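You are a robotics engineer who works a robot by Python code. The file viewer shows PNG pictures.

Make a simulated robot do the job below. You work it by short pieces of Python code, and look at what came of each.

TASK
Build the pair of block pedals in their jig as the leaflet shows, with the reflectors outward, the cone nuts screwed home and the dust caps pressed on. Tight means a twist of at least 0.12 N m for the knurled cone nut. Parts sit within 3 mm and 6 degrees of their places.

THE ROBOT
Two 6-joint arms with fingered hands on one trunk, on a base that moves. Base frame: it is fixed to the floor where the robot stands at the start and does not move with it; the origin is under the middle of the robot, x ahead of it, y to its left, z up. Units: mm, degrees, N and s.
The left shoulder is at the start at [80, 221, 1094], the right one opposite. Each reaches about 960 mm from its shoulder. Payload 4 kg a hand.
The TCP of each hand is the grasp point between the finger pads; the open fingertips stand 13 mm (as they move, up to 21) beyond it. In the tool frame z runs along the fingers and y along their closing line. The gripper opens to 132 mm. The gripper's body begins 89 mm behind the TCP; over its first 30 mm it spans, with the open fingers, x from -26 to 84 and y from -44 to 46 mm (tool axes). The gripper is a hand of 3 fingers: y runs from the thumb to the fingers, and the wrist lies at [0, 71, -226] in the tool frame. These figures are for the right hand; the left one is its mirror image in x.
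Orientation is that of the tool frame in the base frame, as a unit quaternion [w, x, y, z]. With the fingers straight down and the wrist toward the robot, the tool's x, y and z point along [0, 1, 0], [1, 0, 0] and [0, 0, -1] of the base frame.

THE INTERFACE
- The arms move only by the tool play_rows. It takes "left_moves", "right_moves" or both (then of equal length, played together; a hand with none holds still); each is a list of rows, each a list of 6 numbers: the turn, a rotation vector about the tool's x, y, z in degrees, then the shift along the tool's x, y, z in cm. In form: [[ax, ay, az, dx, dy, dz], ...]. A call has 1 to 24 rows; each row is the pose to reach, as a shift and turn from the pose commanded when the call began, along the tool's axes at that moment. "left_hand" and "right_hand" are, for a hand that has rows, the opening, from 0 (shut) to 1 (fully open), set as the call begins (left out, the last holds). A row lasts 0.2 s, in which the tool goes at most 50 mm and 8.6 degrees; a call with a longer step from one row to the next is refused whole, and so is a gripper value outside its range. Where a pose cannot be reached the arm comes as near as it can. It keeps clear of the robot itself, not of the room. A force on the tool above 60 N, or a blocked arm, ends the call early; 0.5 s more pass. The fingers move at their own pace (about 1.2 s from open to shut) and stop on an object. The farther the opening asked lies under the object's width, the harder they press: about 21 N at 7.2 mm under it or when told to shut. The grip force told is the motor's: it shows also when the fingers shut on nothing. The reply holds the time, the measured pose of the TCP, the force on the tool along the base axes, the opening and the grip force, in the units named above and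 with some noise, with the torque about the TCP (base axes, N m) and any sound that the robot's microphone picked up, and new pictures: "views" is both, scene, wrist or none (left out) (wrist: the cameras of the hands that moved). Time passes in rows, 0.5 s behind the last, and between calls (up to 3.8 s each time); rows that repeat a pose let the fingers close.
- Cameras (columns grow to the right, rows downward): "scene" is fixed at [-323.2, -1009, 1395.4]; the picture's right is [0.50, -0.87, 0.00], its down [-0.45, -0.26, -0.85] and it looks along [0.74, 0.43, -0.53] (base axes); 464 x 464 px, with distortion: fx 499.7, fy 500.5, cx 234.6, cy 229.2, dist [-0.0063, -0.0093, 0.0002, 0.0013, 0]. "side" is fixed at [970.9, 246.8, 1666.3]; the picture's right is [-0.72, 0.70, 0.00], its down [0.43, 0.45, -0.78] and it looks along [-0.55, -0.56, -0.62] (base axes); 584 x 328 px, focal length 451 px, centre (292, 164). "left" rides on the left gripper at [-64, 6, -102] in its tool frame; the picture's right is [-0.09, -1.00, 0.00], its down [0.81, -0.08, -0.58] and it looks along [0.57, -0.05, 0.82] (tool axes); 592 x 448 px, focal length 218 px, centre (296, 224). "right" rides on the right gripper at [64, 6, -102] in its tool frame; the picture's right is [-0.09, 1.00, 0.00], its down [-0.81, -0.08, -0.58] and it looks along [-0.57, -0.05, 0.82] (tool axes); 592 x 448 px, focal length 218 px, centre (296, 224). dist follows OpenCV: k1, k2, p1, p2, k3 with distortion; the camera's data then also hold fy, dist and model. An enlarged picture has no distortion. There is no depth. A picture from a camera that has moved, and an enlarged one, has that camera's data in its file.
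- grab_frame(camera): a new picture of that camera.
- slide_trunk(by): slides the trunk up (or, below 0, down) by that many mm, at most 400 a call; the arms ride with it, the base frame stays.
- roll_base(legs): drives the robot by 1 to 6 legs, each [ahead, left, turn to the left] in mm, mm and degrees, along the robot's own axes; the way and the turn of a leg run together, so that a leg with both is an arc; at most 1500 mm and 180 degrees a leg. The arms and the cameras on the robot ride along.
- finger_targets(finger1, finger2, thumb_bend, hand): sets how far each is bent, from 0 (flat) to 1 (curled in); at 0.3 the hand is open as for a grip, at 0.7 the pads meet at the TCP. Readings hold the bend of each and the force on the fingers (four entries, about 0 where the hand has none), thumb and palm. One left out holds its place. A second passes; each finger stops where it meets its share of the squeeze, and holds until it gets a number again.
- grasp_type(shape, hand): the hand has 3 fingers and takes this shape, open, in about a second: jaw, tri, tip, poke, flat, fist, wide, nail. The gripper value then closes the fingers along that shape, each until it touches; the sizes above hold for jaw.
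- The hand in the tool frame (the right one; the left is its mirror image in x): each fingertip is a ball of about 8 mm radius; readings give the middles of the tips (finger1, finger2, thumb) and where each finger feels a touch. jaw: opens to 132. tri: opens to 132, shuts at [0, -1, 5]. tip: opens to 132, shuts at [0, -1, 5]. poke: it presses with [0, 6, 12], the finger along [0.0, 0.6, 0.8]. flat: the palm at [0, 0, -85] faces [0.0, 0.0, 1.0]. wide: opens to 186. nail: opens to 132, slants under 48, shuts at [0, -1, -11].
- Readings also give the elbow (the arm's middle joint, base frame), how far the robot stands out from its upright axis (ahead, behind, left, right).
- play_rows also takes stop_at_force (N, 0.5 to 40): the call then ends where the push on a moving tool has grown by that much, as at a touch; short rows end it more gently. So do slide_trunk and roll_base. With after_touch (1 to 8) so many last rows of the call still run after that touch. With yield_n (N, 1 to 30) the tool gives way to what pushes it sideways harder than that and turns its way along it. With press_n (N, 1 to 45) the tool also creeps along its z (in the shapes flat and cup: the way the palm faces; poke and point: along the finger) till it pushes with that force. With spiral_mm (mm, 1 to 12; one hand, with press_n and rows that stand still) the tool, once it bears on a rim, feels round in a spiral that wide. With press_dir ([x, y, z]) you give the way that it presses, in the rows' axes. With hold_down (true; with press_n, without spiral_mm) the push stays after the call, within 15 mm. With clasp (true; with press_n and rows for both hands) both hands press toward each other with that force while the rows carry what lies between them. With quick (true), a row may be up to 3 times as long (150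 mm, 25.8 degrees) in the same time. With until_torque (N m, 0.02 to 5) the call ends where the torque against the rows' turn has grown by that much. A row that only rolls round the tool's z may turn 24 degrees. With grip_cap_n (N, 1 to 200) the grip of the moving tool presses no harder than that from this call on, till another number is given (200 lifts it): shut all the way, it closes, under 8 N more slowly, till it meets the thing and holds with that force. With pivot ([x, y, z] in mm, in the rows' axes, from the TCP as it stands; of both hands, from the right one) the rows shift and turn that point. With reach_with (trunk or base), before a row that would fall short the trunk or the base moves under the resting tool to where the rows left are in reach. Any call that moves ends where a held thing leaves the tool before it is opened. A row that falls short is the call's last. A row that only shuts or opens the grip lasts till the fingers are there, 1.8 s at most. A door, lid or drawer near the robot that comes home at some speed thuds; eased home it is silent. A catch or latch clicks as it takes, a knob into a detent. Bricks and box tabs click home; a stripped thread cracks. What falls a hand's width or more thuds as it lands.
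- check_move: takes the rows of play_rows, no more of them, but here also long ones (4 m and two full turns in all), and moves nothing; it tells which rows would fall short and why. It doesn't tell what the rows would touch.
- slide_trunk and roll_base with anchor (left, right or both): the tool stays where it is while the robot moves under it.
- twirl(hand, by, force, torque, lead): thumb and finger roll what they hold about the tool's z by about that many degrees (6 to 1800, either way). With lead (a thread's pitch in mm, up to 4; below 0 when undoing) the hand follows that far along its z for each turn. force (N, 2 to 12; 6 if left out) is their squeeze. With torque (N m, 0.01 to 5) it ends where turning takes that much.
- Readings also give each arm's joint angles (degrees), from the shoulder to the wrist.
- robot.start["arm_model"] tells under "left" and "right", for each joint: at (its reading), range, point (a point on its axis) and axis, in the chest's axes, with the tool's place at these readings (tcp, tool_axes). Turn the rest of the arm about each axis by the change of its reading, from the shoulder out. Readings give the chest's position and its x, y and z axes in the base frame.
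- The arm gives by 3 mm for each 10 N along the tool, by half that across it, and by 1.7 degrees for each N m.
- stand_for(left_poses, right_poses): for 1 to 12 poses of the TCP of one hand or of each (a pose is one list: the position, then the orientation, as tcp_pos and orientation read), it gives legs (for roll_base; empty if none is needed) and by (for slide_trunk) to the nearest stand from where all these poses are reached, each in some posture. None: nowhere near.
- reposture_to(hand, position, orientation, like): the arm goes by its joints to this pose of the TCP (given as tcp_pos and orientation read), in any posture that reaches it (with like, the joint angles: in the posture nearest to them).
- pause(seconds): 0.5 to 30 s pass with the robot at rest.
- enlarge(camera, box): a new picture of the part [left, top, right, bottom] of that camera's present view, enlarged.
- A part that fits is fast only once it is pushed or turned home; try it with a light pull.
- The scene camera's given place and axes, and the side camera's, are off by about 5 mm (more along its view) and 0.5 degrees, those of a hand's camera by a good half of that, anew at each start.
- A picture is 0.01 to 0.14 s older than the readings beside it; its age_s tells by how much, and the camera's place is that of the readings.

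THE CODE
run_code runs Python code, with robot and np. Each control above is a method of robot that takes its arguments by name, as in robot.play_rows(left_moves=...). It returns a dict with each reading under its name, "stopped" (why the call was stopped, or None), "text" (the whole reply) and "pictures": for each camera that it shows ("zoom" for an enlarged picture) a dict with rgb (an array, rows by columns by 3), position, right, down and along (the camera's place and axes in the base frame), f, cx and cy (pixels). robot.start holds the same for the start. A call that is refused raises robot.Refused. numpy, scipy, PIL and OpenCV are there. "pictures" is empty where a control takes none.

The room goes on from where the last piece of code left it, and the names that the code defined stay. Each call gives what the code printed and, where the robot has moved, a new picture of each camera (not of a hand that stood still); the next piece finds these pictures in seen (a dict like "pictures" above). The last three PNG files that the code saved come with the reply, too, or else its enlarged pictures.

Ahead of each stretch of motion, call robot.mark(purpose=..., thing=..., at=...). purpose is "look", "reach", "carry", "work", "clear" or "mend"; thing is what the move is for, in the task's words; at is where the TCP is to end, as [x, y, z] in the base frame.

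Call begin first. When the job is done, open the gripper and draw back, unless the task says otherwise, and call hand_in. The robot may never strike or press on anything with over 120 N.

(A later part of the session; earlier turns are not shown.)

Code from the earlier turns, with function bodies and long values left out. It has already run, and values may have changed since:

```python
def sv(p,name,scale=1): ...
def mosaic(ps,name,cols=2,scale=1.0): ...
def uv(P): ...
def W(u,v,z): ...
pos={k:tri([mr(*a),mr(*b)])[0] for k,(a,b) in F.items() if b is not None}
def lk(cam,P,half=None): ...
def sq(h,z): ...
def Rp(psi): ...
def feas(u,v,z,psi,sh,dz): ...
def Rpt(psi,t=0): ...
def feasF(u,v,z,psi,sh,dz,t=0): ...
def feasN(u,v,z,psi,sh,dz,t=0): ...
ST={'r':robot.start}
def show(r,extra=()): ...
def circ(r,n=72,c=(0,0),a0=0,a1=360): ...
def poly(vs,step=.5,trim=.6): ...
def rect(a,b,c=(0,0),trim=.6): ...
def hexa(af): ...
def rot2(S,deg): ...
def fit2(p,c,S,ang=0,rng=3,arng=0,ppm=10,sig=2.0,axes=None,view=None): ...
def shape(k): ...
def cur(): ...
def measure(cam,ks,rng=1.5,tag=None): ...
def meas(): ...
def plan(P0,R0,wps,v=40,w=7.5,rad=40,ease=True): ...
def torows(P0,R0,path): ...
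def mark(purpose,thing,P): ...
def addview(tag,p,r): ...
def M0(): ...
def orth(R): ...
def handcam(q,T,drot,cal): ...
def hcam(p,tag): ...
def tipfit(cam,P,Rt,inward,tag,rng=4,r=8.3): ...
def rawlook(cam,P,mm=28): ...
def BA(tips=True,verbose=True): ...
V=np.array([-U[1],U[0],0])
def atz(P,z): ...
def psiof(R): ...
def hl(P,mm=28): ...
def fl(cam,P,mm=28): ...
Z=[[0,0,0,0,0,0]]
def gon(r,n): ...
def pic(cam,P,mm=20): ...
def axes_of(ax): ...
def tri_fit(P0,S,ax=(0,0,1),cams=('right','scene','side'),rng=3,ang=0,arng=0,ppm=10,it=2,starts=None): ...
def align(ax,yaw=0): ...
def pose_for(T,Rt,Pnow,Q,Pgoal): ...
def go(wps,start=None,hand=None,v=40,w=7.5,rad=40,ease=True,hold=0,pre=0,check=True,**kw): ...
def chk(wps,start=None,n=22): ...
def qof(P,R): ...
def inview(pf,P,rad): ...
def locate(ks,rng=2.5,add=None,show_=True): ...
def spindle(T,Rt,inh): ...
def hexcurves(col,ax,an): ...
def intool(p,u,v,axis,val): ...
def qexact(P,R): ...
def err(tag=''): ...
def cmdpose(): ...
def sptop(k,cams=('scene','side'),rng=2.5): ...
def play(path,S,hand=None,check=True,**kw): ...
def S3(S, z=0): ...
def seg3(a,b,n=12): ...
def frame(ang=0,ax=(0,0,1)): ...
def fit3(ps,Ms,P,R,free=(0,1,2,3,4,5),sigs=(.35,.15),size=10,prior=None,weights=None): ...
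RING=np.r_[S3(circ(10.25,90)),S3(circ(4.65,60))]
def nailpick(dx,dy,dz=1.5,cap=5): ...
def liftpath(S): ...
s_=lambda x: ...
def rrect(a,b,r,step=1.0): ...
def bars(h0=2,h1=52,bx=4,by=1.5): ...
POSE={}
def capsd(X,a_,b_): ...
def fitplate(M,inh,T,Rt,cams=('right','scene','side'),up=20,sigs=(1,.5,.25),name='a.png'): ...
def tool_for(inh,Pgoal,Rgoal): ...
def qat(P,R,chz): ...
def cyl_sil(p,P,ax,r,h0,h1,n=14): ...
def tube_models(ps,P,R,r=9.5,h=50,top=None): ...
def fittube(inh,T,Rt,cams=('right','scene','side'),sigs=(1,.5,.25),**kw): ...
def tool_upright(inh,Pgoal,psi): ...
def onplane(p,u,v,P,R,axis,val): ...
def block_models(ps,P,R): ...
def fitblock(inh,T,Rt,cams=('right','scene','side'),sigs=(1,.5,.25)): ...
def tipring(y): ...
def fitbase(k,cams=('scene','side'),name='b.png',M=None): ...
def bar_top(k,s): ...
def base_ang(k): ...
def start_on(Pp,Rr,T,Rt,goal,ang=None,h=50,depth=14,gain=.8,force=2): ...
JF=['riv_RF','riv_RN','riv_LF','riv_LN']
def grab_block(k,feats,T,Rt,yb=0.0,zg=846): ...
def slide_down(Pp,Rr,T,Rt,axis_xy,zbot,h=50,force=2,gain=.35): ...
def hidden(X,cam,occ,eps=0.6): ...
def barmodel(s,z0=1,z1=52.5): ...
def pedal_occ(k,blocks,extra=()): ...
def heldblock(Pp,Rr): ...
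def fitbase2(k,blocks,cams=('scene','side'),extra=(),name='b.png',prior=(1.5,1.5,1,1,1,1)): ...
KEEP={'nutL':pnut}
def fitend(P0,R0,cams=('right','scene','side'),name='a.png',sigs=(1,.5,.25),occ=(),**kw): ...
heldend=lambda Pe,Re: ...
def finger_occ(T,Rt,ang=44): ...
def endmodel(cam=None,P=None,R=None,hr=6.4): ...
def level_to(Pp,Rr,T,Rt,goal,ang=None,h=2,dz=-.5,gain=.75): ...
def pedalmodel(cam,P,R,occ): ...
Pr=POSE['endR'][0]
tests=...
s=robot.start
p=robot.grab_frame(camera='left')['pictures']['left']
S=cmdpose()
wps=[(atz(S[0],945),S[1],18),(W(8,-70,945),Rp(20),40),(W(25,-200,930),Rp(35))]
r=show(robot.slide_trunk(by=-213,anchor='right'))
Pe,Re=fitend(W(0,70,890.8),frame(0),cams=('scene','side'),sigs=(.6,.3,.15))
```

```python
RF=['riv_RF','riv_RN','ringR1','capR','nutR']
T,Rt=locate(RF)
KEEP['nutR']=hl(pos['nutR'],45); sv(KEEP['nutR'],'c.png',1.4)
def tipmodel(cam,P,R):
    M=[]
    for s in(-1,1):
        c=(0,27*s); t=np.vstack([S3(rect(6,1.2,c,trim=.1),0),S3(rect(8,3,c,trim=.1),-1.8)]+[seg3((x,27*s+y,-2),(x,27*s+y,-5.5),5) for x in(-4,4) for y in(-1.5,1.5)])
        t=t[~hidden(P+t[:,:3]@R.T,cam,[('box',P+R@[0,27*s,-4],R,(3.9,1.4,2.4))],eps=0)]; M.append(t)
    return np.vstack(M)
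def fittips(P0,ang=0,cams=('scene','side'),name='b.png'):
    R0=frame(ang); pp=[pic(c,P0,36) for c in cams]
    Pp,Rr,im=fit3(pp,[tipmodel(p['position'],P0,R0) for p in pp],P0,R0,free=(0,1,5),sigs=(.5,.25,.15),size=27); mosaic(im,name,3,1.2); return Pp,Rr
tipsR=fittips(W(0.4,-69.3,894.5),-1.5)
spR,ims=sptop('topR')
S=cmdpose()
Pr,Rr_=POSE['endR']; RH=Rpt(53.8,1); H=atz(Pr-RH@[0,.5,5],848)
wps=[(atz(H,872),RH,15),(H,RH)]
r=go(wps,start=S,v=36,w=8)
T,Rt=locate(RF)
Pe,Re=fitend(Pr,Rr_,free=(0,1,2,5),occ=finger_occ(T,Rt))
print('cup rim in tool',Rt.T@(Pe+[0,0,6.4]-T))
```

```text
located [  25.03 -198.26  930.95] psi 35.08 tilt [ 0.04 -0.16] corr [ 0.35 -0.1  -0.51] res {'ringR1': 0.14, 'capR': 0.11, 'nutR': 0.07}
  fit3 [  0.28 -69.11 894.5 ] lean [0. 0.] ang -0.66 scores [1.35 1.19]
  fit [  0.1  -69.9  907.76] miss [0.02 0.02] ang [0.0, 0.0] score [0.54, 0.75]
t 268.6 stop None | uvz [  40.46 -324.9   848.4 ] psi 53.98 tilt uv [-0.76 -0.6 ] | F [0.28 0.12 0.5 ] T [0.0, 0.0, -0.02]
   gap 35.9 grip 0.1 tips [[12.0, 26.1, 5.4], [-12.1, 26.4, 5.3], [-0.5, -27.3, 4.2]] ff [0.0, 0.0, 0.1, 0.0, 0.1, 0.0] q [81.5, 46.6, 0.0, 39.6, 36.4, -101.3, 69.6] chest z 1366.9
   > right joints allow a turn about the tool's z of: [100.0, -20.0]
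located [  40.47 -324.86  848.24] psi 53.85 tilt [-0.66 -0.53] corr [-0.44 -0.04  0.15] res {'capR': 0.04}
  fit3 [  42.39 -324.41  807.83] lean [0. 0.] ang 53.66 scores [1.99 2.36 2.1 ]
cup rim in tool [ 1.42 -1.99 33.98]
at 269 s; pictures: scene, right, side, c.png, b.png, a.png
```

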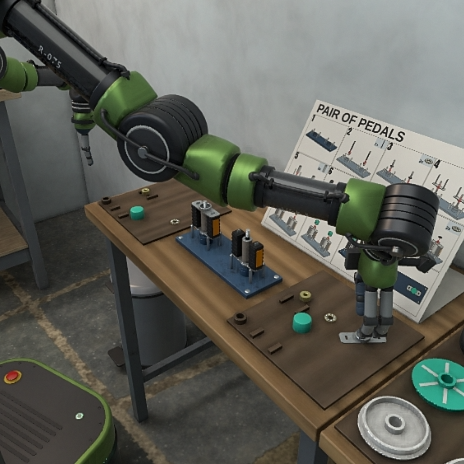

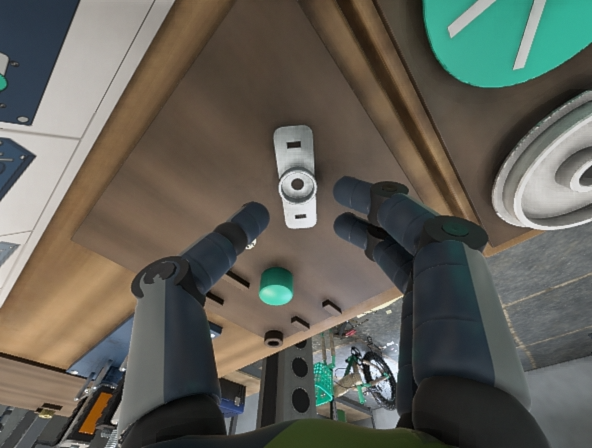

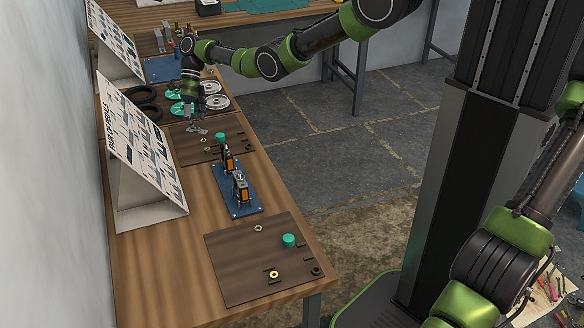

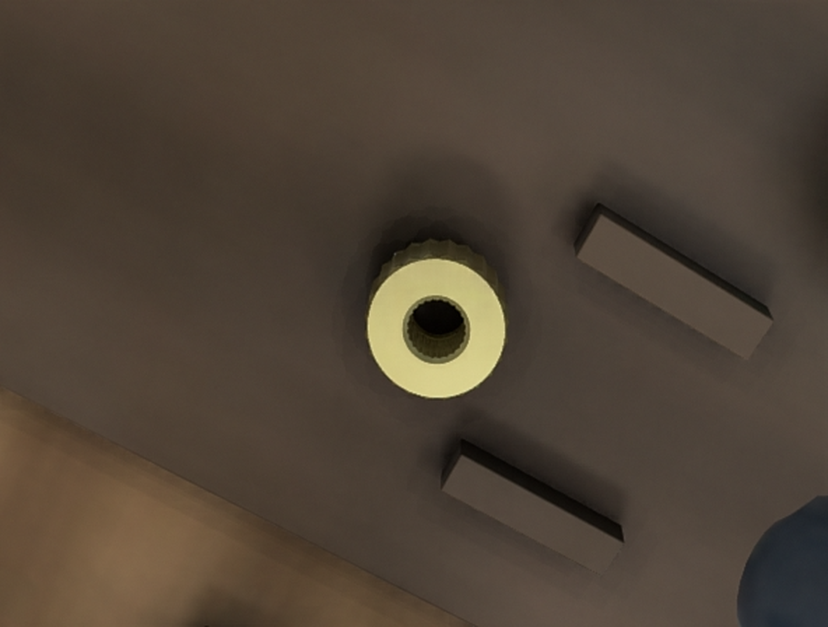

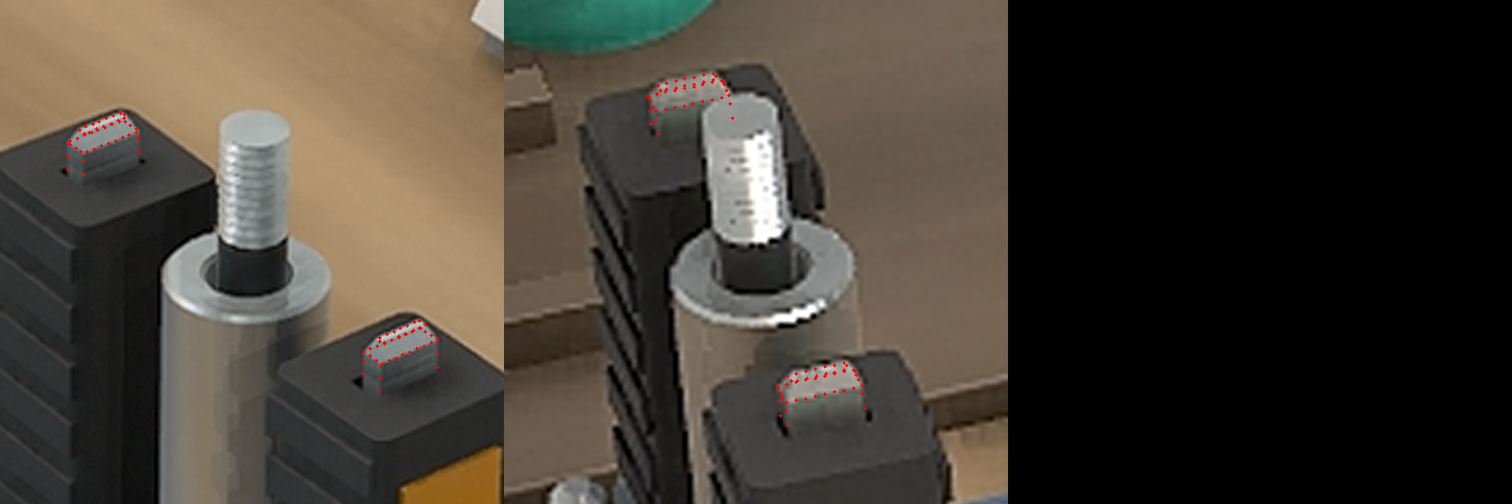

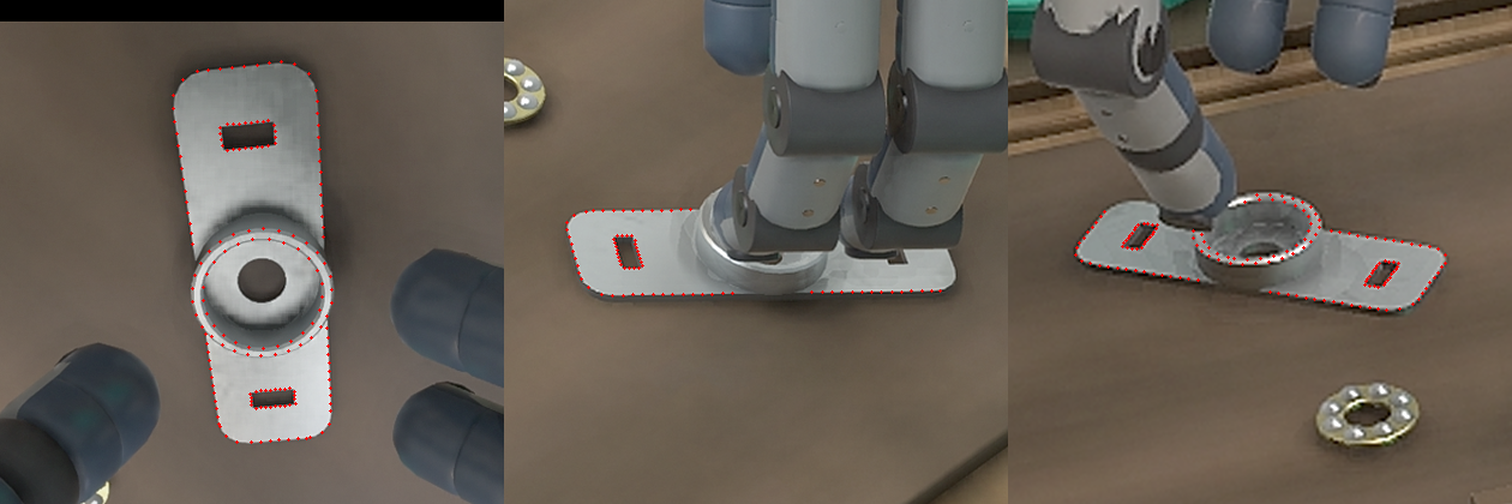

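```python
POSE['endR']=(Pe,Re)
G=atz(Pe-Rt@[0.2,-1.0,11],824.6); G=T+np.r_[(G-T)[:2]*.7,(G-T)[2]]
go([(G,Rt)],start=(T,Rt),v=9)
T,Rt=locate(RF)
Pe,Re=fitend(Pe,Re,free=(0,1,2,5),occ=finger_occ(T,Rt),sigs=(.5,.25))
d=Rt.T@(Pe+[0,0,6.4]-T); print('rim in tool',d)
```

```text
t 270.6 stop None | uvz [  42.55 -325.22  824.9 ] psi 53.98 tilt uv [-0.76 -0.6 ] | F [ 0.12 -0.28  0.2 ] T [-0.05, -0.01, 0.02]
   gap 35.9 grip 0.0 tips [[12.0, 26.1, 5.4], [-12.1, 26.4, 5.3], [-0.5, -27.3, 4.2]] ff [0.0, 0.0, 0.0, 0.0, 0.0, 0.0] q [81.3, 49.1, 0.0, 30.6, 35.8, -95.9, 65.9] chest z 1366.9
   > right joints allow a turn about the tool's z of: [100.0, -10.0]
located [  43.15 -325.3   824.44] psi 53.93 tilt [-0.69 -0.56] corr [ 0.35 -0.3  -0.42] res {'ringR1': 0.08, 'capR': 0.06}
  fit3 [  42.51 -324.47  807.72] lean [0. 0.] ang 53.65 scores [1.92 1.8  1.8 ]
rim in tool [-0.96 -0.45 10.32]
at 271 s; pictures: scene, right, side, a.png
```

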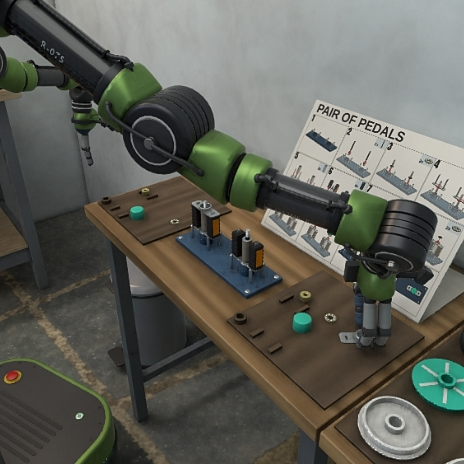

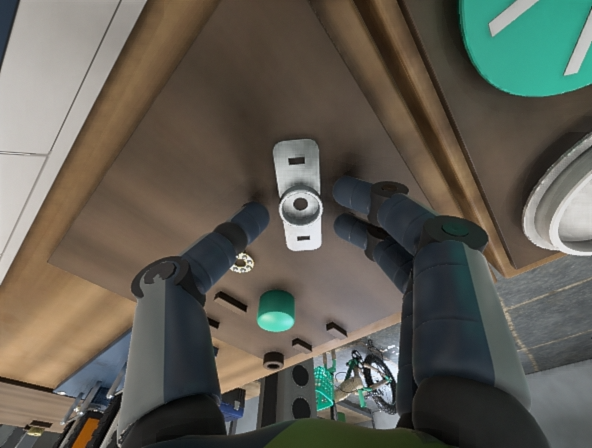

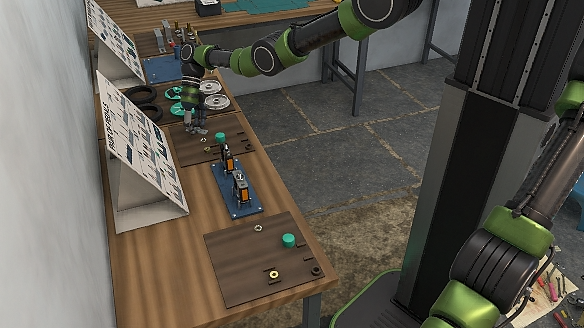

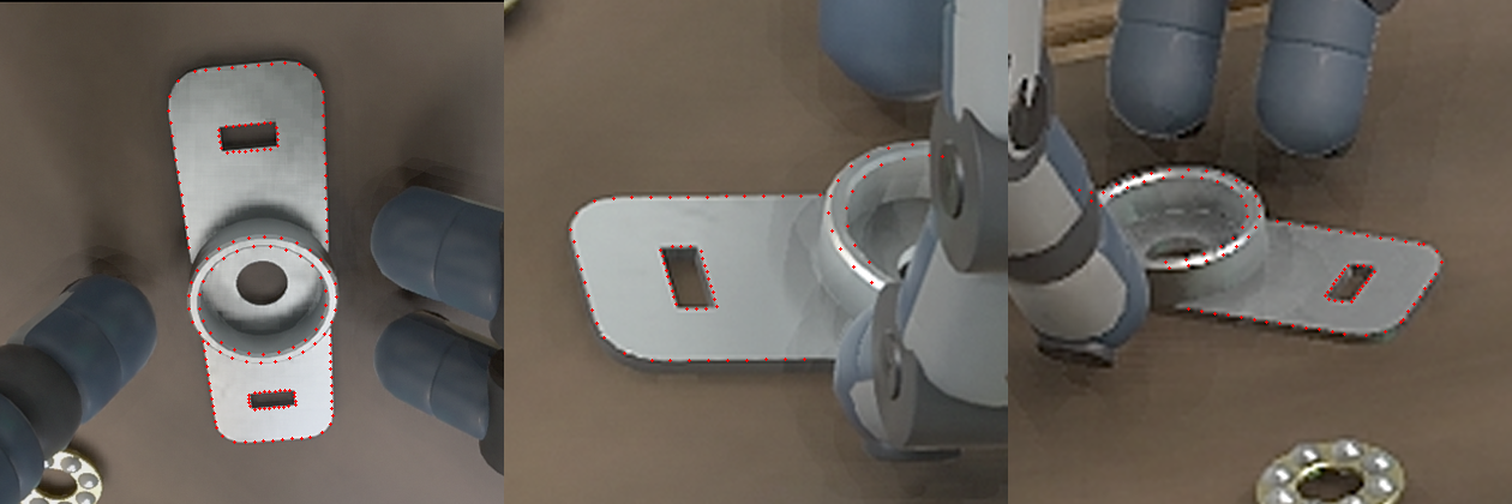

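```python
r=show(robot.play_rows(right_moves=Z*4+[[0,0,0,0,0,-.07],[0,0,0,0,0,-.14],[0,0,0,0,0,-.2]],right_hand=0.0,grip_cap_n=10))
T,Rt=locate(RF)
Pe,Re=fitend(Pe,Re,occ=finger_occ(T,Rt),sigs=(.8,.4,.2)); inh=(Rt.T@(Pe-T),Rt.T@Re); print(inh[0])
```

```text
t 273.0 stop None | uvz [  44.07 -325.23  825.9 ] psi 53.82 tilt uv [-0.65 -0.62] | F [ 0.36 -0.61  1.3 ] T [0.02, -0.01, 0.0]
   gap 13.2 grip 10.1 tips [[12.3, 13.1, 5.1], [-11.2, 13.8, 5.1], [-0.8, -10.7, 2.1]] ff [3.3, 3.1, 0.0, 0.0, 7.1, 0.1] q [81.3, 49.0, 0.0, 31.2, 35.9, -96.3, 66.2] chest z 1366.9
   > right_touch: [[6.2, 10.7, 12.8], [-7.2, 11.5, 11.5], [0.6, -12.4, 12.5]]
   > right joints allow a turn about the tool's z of: [100.0, -10.0]
located [  43.34 -325.05  826.24] psi 53.91 tilt [-0.72 -0.57] corr [-0.67  0.51  0.32] res {'riv_RF': 0.11, 'capR': 0.05}
  fit3 [  41.72 -325.56  807.97] lean [0.78 1.05] ang 53.61 scores [1.95 2.19 2.02]
[-0.93  1.08 18.29]
at 273 s; pictures: scene, right, side, a.png
```

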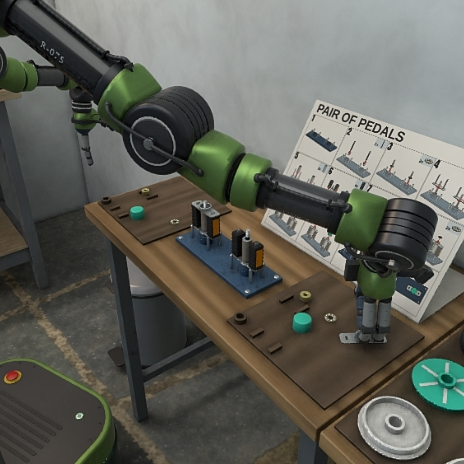

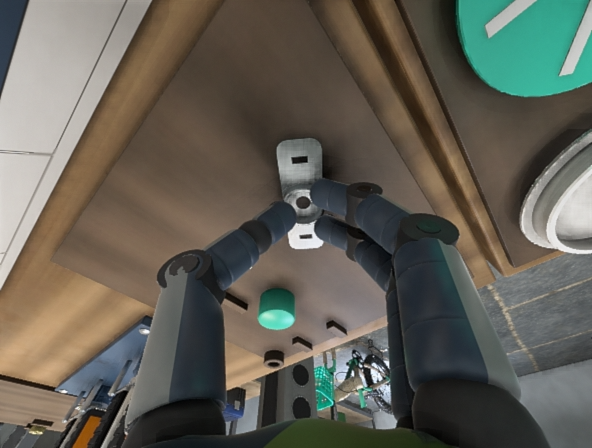

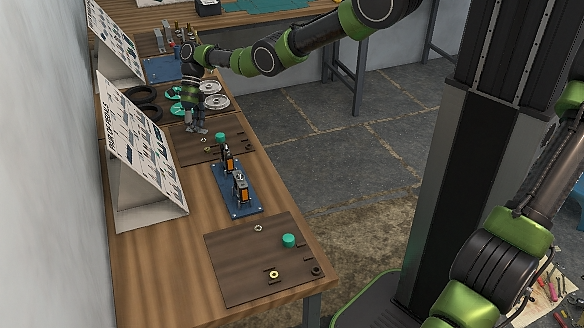

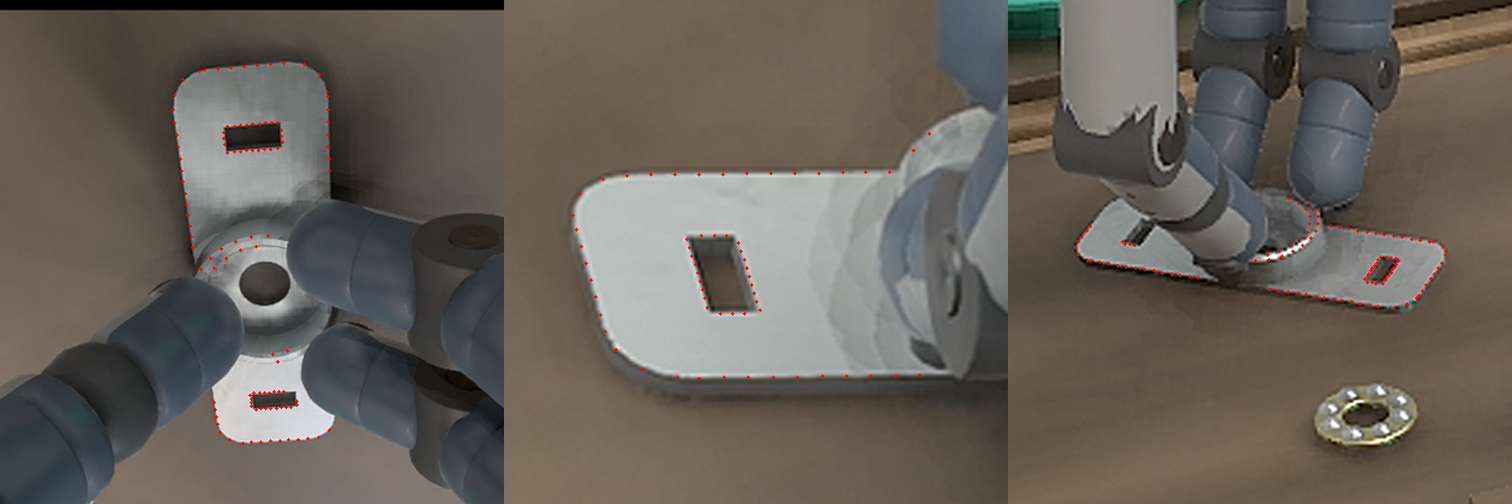

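```python
S=cmdpose()
mark('carry','end plate',W(0,-70,909))
L=[(atz(S[0],S[0][2]+d),S[1]) for d in (1,2.5,5,9,15)]
r=play(L,S)
T,Rt=locate(RF)
Pe,Re=fitend(T+Rt@inh[0],Rt@inh[1],occ=finger_occ(T,Rt),sigs=(1,.4,.2)); inh=(Rt.T@(Pe-T),Rt.T@Re); print(inh[0])
```

```text
t 274.4 stop None | uvz [  44.03 -323.84  841.5 ] psi 53.82 tilt uv [-0.76 -0.6 ] | F [ 0.33 -1.05 -0.3 ] T [-0.01, 0.0, -0.05]
   gap 12.9 grip 10.9 tips [[12.3, 13.1, 5.1], [-11.2, 13.8, 5.1], [0.3, -11.4, 3.6]] ff [3.0, 3.0, 0.0, 0.1, 6.4, 0.0] q [81.2, 47.1, 0.0, 37.3, 36.2, -99.6, 68.8] chest z 1366.9
   > right_touch: [[7.2, 11.2, 12.6], [-7.1, 12.4, 13.2], [-0.9, -11.8, 13.3]]
   > right joints allow a turn about the tool's z of: [100.0, -10.0]
located [  44.04 -323.87  841.13] psi 53.87 tilt [-0.74 -0.67] corr [-0.22 -0.16 -0.1 ] res {'capR': 0.02}
  fit3 [  42.23 -323.91  822.06] lean [1.47 1.49] ang 53.57 scores [1.7  2.01 1.65]
[-1.36  0.77 19.09]
at 274 s; pictures: scene, right, side, a.png
```

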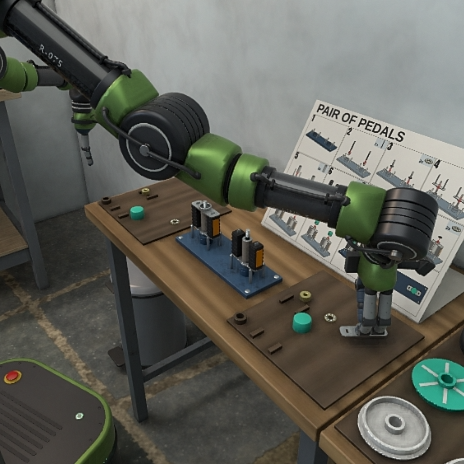

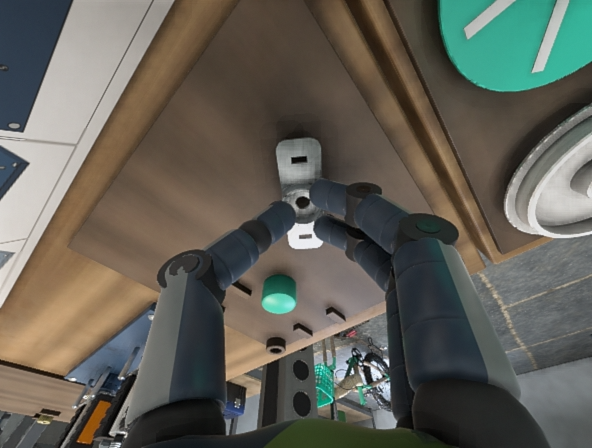

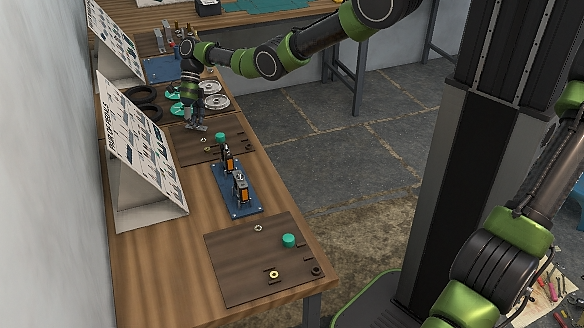

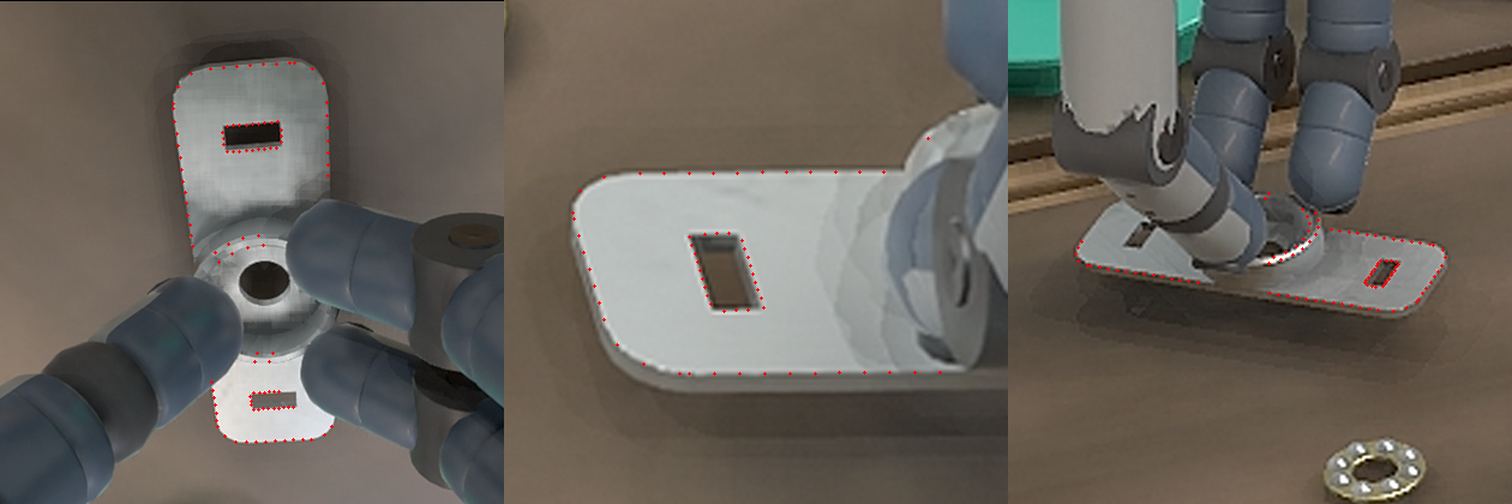

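```python
S=cmdpose()
G,RG=tool_for(inh,atz(spR,913.5),frame(-0.7))
print(uv(G),psiof(RG))
wps=[(W(40,-300,885),Rpt(50,1),35),(W(12,-155,936),Rp(14),40),(atz(G,G[2]+5),RG,6),(G,RG)]
print(chk(wps,S))
r=go(wps,start=S,v=32,w=7)
T,Rt=locate(JF)
Pe,Re=fitend(T+Rt@inh[0],Rt@inh[1],occ=finger_occ(T,Rt),sigs=(1,.4,.15)); inh=(Rt.T@(Pe-T),Rt.T@Re); print(inh[0],uv(spR))
```

```text
[  0.5  -71.23 932.6 ] -0.39387047720884993
every row is in reach /9
t 278.3 stop None | uvz [  1.17 -71.71 930.8 ] psi -0.36 tilt uv [ 1.02 -0.13] | F [ 0.52 -0.22 -0.1 ] T [0.02, -0.01, -0.01]
   gap 12.8 grip 9.9 tips [[12.3, 13.1, 5.1], [-11.2, 13.8, 5.1], [0.3, -11.4, 3.6]] ff [3.0, 3.0, 0.1, 0.0, 5.8, 0.0] q [65.6, 0.9, 0.0, 123.7, 26.4, -91.7, 145.9] chest z 1367.8
   > right_touch: [[6.0, 10.6, 12.8], [-6.3, 12.8, 12.5], [-1.4, -12.1, 12.8]]
   > right joints allow a turn about the tool's z of: [20.0, -40.0]
located [  1.33 -71.11 931.45] psi -0.29 tilt [ 0.97 -0.27] corr [0.2  0.48 0.39] res {'riv_RF': 0.02, 'riv_RN': 0.04, 'riv_LF': 0.05, 'riv_LN': 0.03}
  fit3 [  0.81 -70.48 913.09] lean [0.43 0.5 ] ang -0.76 scores [1.51 0.97 1.51]
[-0.71  0.84 18.35] [  0.1  -69.9  907.76]
at 278 s; pictures: scene, right, side, a.png
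```

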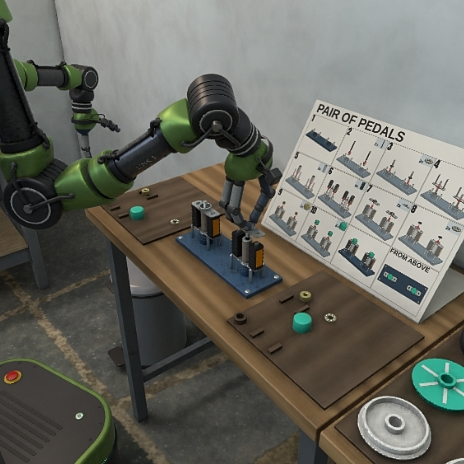

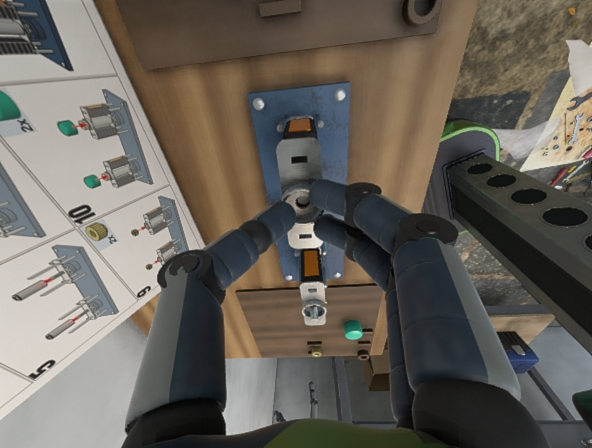

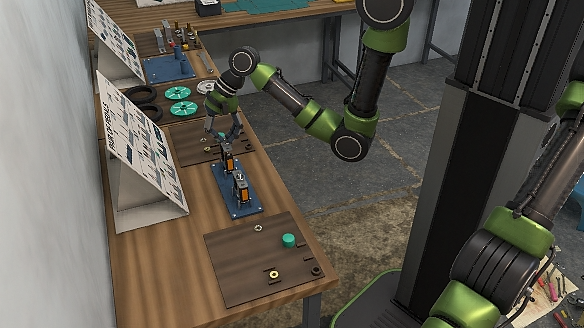

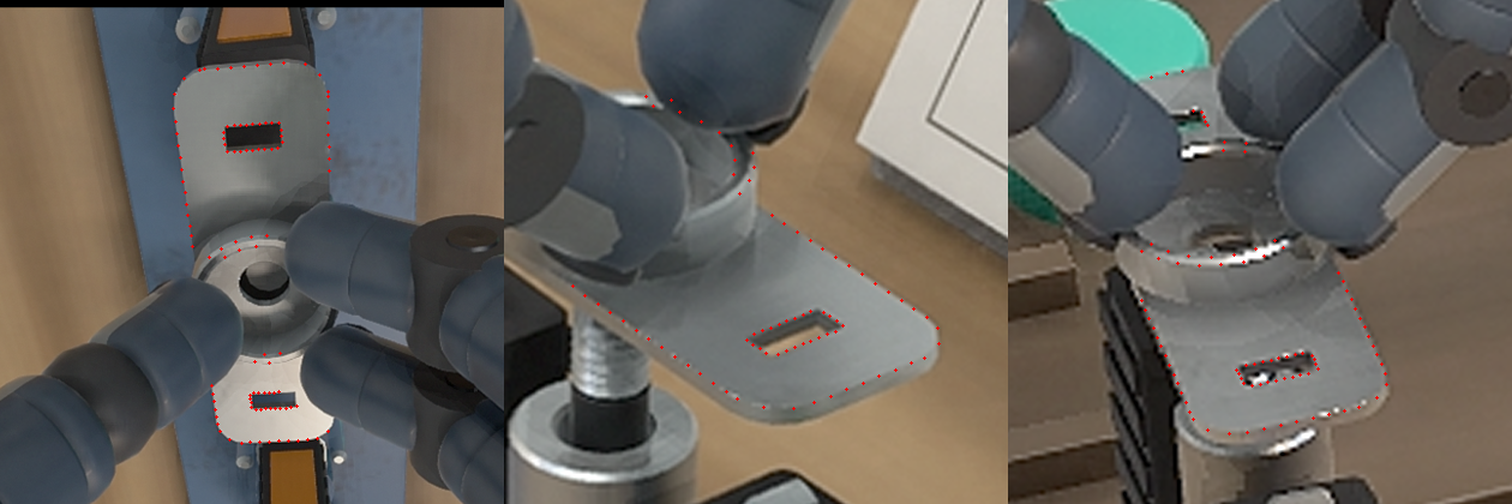

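```python
d=atz(spR-Pe,0)*.7
G1=T+d+[0,0,-1.5]
path=plan(T,Rt,[(G1,Rt)],v=.9,ease=False)+plan(G1,Rt,[(G1+[0,0,-11.5],Rt)],v=2.2,ease=False)
r=play(path,(T,Rt),stop_at_force=2)
T,Rt=locate(JF)
Pe,Re=fitend(T+Rt@inh[0],Rt@inh[1],occ=finger_occ(T,Rt),sigs=(.7,.3,.15)); inh=(Rt.T@(Pe-T),Rt.T@Re); print(inh[0])
```

```text
t 280.4 stop None | uvz [  0.46 -72.33 921.  ] psi -0.36 tilt uv [ 1.02 -0.13] | F [0.09 0.04 0.2 ] T [0.01, 0.0, 0.02]
   gap 12.8 grip 10.1 tips [[12.3, 13.1, 5.1], [-11.2, 13.8, 5.1], [0.3, -11.4, 3.6]] ff [2.8, 3.1, 0.1, 0.0, 5.7, 0.0] q [65.7, 0.0, 0.0, 122.6, 26.4, -89.9, 144.9] chest z 1367.8
   > right_touch: [[7.1, 10.7, 12.8], [-6.1, 11.4, 11.7], [-1.2, -11.6, 12.6]]
   > right joints allow a turn about the tool's z of: [20.0, -40.0]
located [  0.8  -71.42 919.99] psi -0.30 tilt [ 0.93 -0.31] corr [ 0.33  0.84 -0.76] res {'riv_RF': 0.05, 'riv_RN': 0.11, 'riv_LF': 0.08, 'riv_LN': 0.05}
  fit3 [  0.27 -70.7  901.38] lean [0.74 0.27] ang -0.71 scores [1.61 0.97 1.6 ]
[-0.81  0.83 18.59]
at 280 s; pictures: scene, right, side, a.png
```

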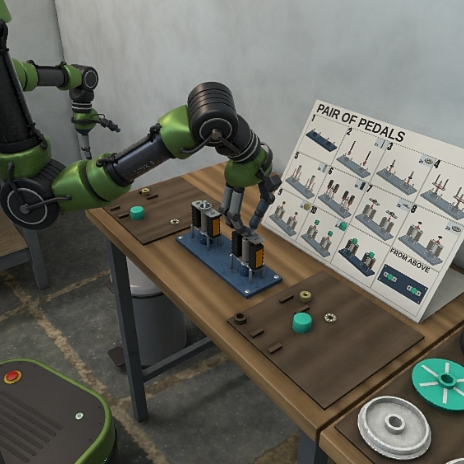

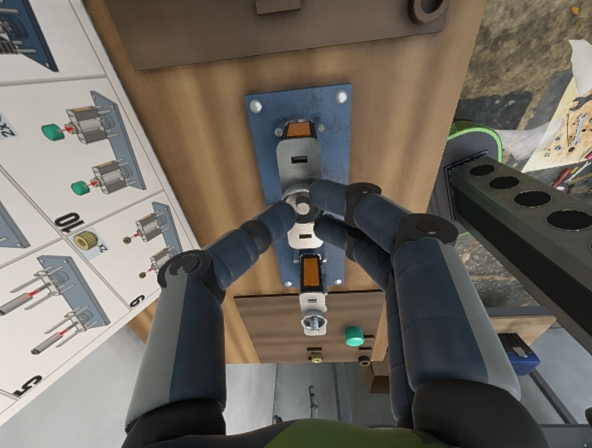

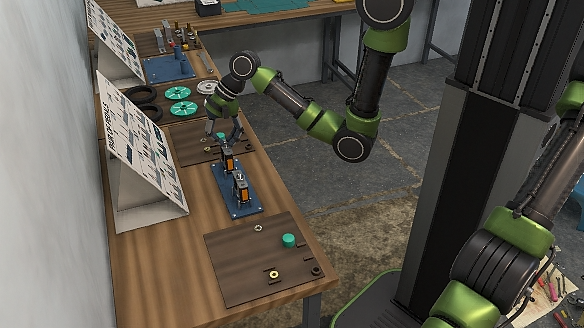

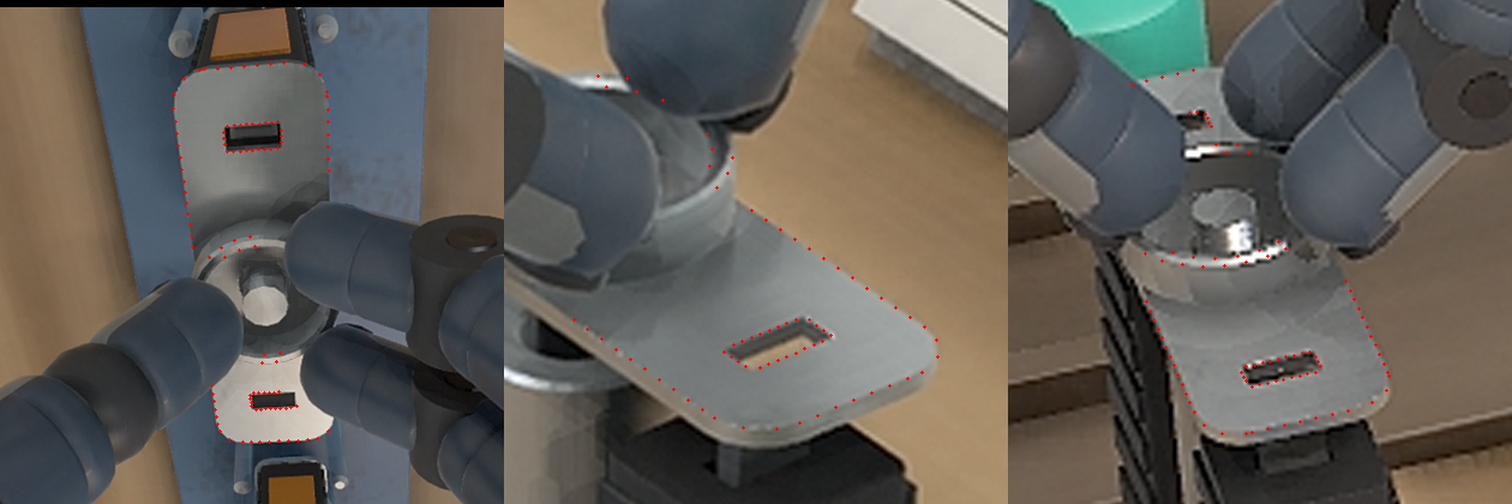

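```python
G1=T+V*1.1+[0,0,-2.4]
path=plan(T,Rt,[(G1,Rt)],v=1.0,ease=False)+plan(G1,Rt,[(G1+[0,0,-7.9],Rt)],v=1.6,ease=False)
r=play(path,(T,Rt),stop_at_force=2)
T,Rt=locate(JF)
Pe,Re=fitend(T+Rt@inh[0],Rt@inh[1],occ=finger_occ(T,Rt),sigs=(.5,.3,.15)); print(Rt.T@(Pe-T))
```

```text
t 282.3 stop None | uvz [  0.75 -69.39 909.9 ] psi -0.36 tilt uv [ 1.02 -0.13] | F [ 0.39 -0.16 -0.4 ] T [0.01, -0.03, -0.01]
   gap 12.8 grip 10.1 tips [[12.3, 13.1, 5.1], [-11.2, 13.8, 5.1], [0.3, -11.4, 3.6]] ff [2.7, 3.2, 0.1, 0.1, 5.8, 0.1] q [65.5, -0.8, 0.0, 121.6, 26.4, -88.2, 144.2] chest z 1367.8
   > right_touch: [[6.7, 10.9, 12.6], [-7.4, 12.0, 12.6], [-0.6, -11.8, 12.9]]
   > right joints allow a turn about the tool's z of: [20.0, -50.0]
located [  0.57 -69.94 909.38] psi -0.32 tilt [ 0.98 -0.28] corr [-0.51 -0.22 -0.22] res {'riv_RF': 0.01, 'riv_RN': 0.13, 'riv_LF': 0.09, 'riv_LN': 0.08}
  fit3 [  0.1  -69.26 890.95] lean [0.71 0.42] ang -0.89 scores [1.3  0.82 1.32]
[-0.77  0.78 18.42]
at 282 s; pictures: scene, right, side, a.png
```

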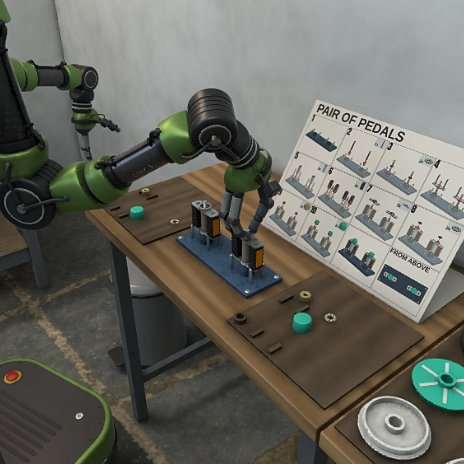

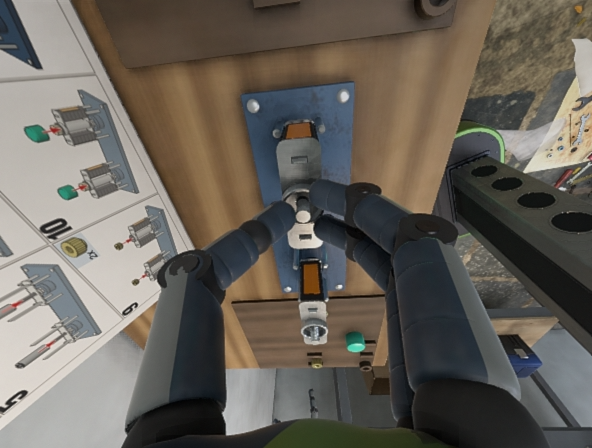

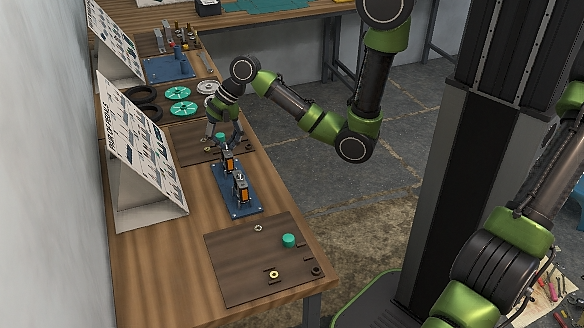

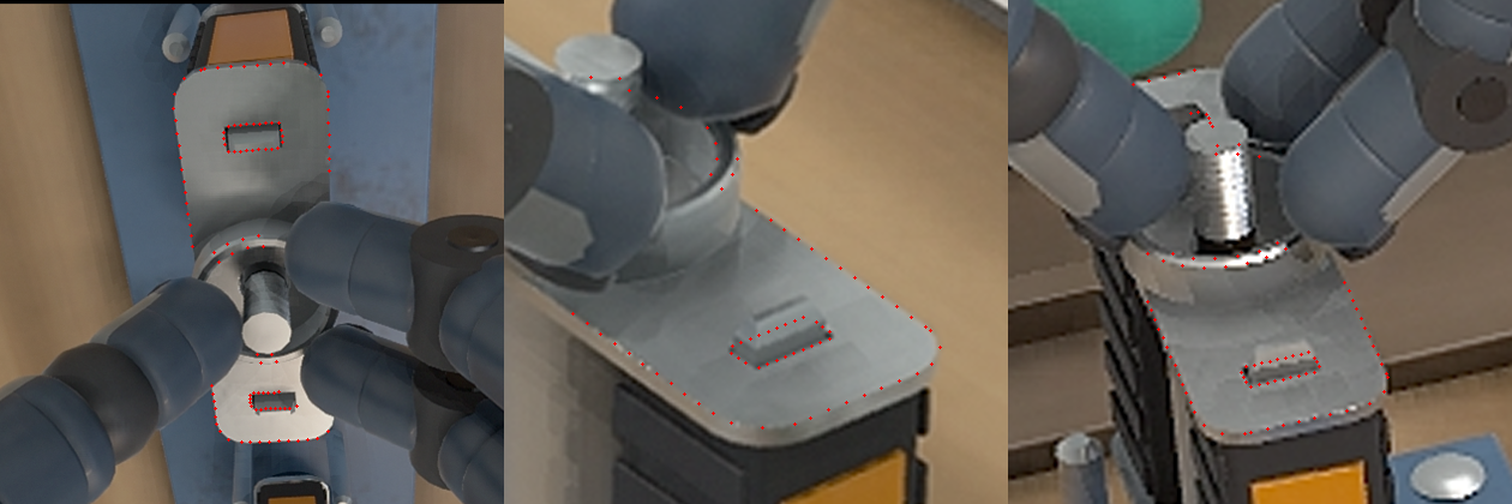

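```python
S=cmdpose()
mark('clear','end plate',atz(S[0],940))
show(robot.play_rows(right_moves=Z*2,right_hand=0.27))
go([(atz(S[0],940),S[1])],start=S,v=25)
Pg=pos['ringR1']
mark('reach','ball ring',atz(Pg,807))
show(robot.grasp_type(shape='nail',hand='right'))
S=cmdpose()
H=atz(Pg,835); RH=Rp(40)
wps=[(W(15,-165,935),Rp(18),40),(atz(H,870),RH,25),(H,RH)]
print(chk(wps,S))
r=go(wps,start=S,hand=0.235,v=34,w=7)
RF=['riv_RF','riv_RN','ringR1','capR','nutR']
T,Rt=locate(RF)
print(Rt.T@(Pg-T))
POSE['endR']=fitend(W(0,-69.3,890.7),frame(-.8),cams=('scene','side'),sigs=(.6,.3,.15))
print(RING.shape,RING[:,:3].min(0),RING[:,:3].max(0))
```

```text
t 283.5 stop None | uvz [  0.75 -69.39 909.5 ] psi -0.36 tilt uv [ 1.02 -0.13] | F [ 0.25 -0.87  0.6 ] T [0.0, 0.01, 0.01]
   gap 34.8 grip 0.0 tips [[11.7, 25.2, 5.0], [-12.2, 24.7, 4.8], [-0.1, -27.0, 4.4]] ff [0.1, 0.0, 0.0, 0.0, 0.0, 0.0] q [65.5, -0.9, 0.0, 121.5, 26.4, -88.1, 144.2] chest z 1367.8
   > right_mean force: [-0.08, -0.07, 0.32]
   > right joints allow a turn about the tool's z of: [20.0, -50.0]
t 284.8 stop None | uvz [ -0.02 -71.45 939.3 ] psi -0.36 tilt uv [ 0.95 -0.23] | F [-0.58  0.08  0.4 ] T [0.02, 0.0, -0.01]
   gap 34.8 grip 0.1 tips [[11.7, 25.2, 5.0], [-12.2, 24.7, 4.8], [-0.1, -27.0, 4.4]] ff [0.1, 0.0, 0.1, 0.0, 0.0, 0.0] q [65.8, 1.4, 0.0, 124.6, 26.5, -93.0, 146.3] chest z 1367.8
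   > right joints allow a turn about the tool's z of: [20.0, -40.0]
t 285.7 stop None | uvz [  0.18 -71.15 939.3 ] psi -0.36 tilt uv [ 1.02 -0.13] | F [ 0.03 -0.85 -0.4 ] T [-0.01, 0.05, 0.0]
   gap 130.7 grip 0.0 tips [[11.9, 72.8, 6.1], [-10.7, 71.8, 6.1], [-0.2, -72.6, 5.2]] ff [0.2, 0.0, 0.0, 0.0, 0.0, 0.1] q [65.7, 1.4, 0.0, 124.6, 26.5, -93.0, 146.4] chest z 1367.8
every row is in reach /7
t 288.3 stop None | uvz [  32.59 -259.27  833.8 ] psi 39.89 tilt uv [0.03 0.11] | F [ 0.19 -0.46 -0.2 ] T [0.01, 0.01, -0.03]
   gap 31.4 grip 0.0 tips [[11.9, 22.4, -11.0], [-11.8, 24.2, -11.4], [-0.1, -23.7, -12.5]] ff [0.1, 0.0, 0.0, 0.0, 0.0, 0.0] q [79.5, 29.4, 0.0, 67.0, 40.5, -99.4, 88.9] chest z 1367.7
   > right joints allow a turn about the tool's z of: [80.0, -30.0]
located [  33.23 -258.64  833.55] psi 39.89 tilt [-0.    0.05] corr [ 0.37  0.38 -0.08] res {'riv_RF': 0.09, 'riv_RN': 0.06, 'ringR1': 0.05, 'capR': 0.13, 'nutR': 0.07}
[ 1.03 -1.11 24.88]
  fit3 [ -0.08 -69.41 890.66] lean [-0.01  0.08] ang -0.32 scores [1.28 1.46]
(150, 6) [-10.25 -10.24   0.  ] [10.25 10.24  0.  ]
at 288 s; pictures: scene, right, side, a.png
```

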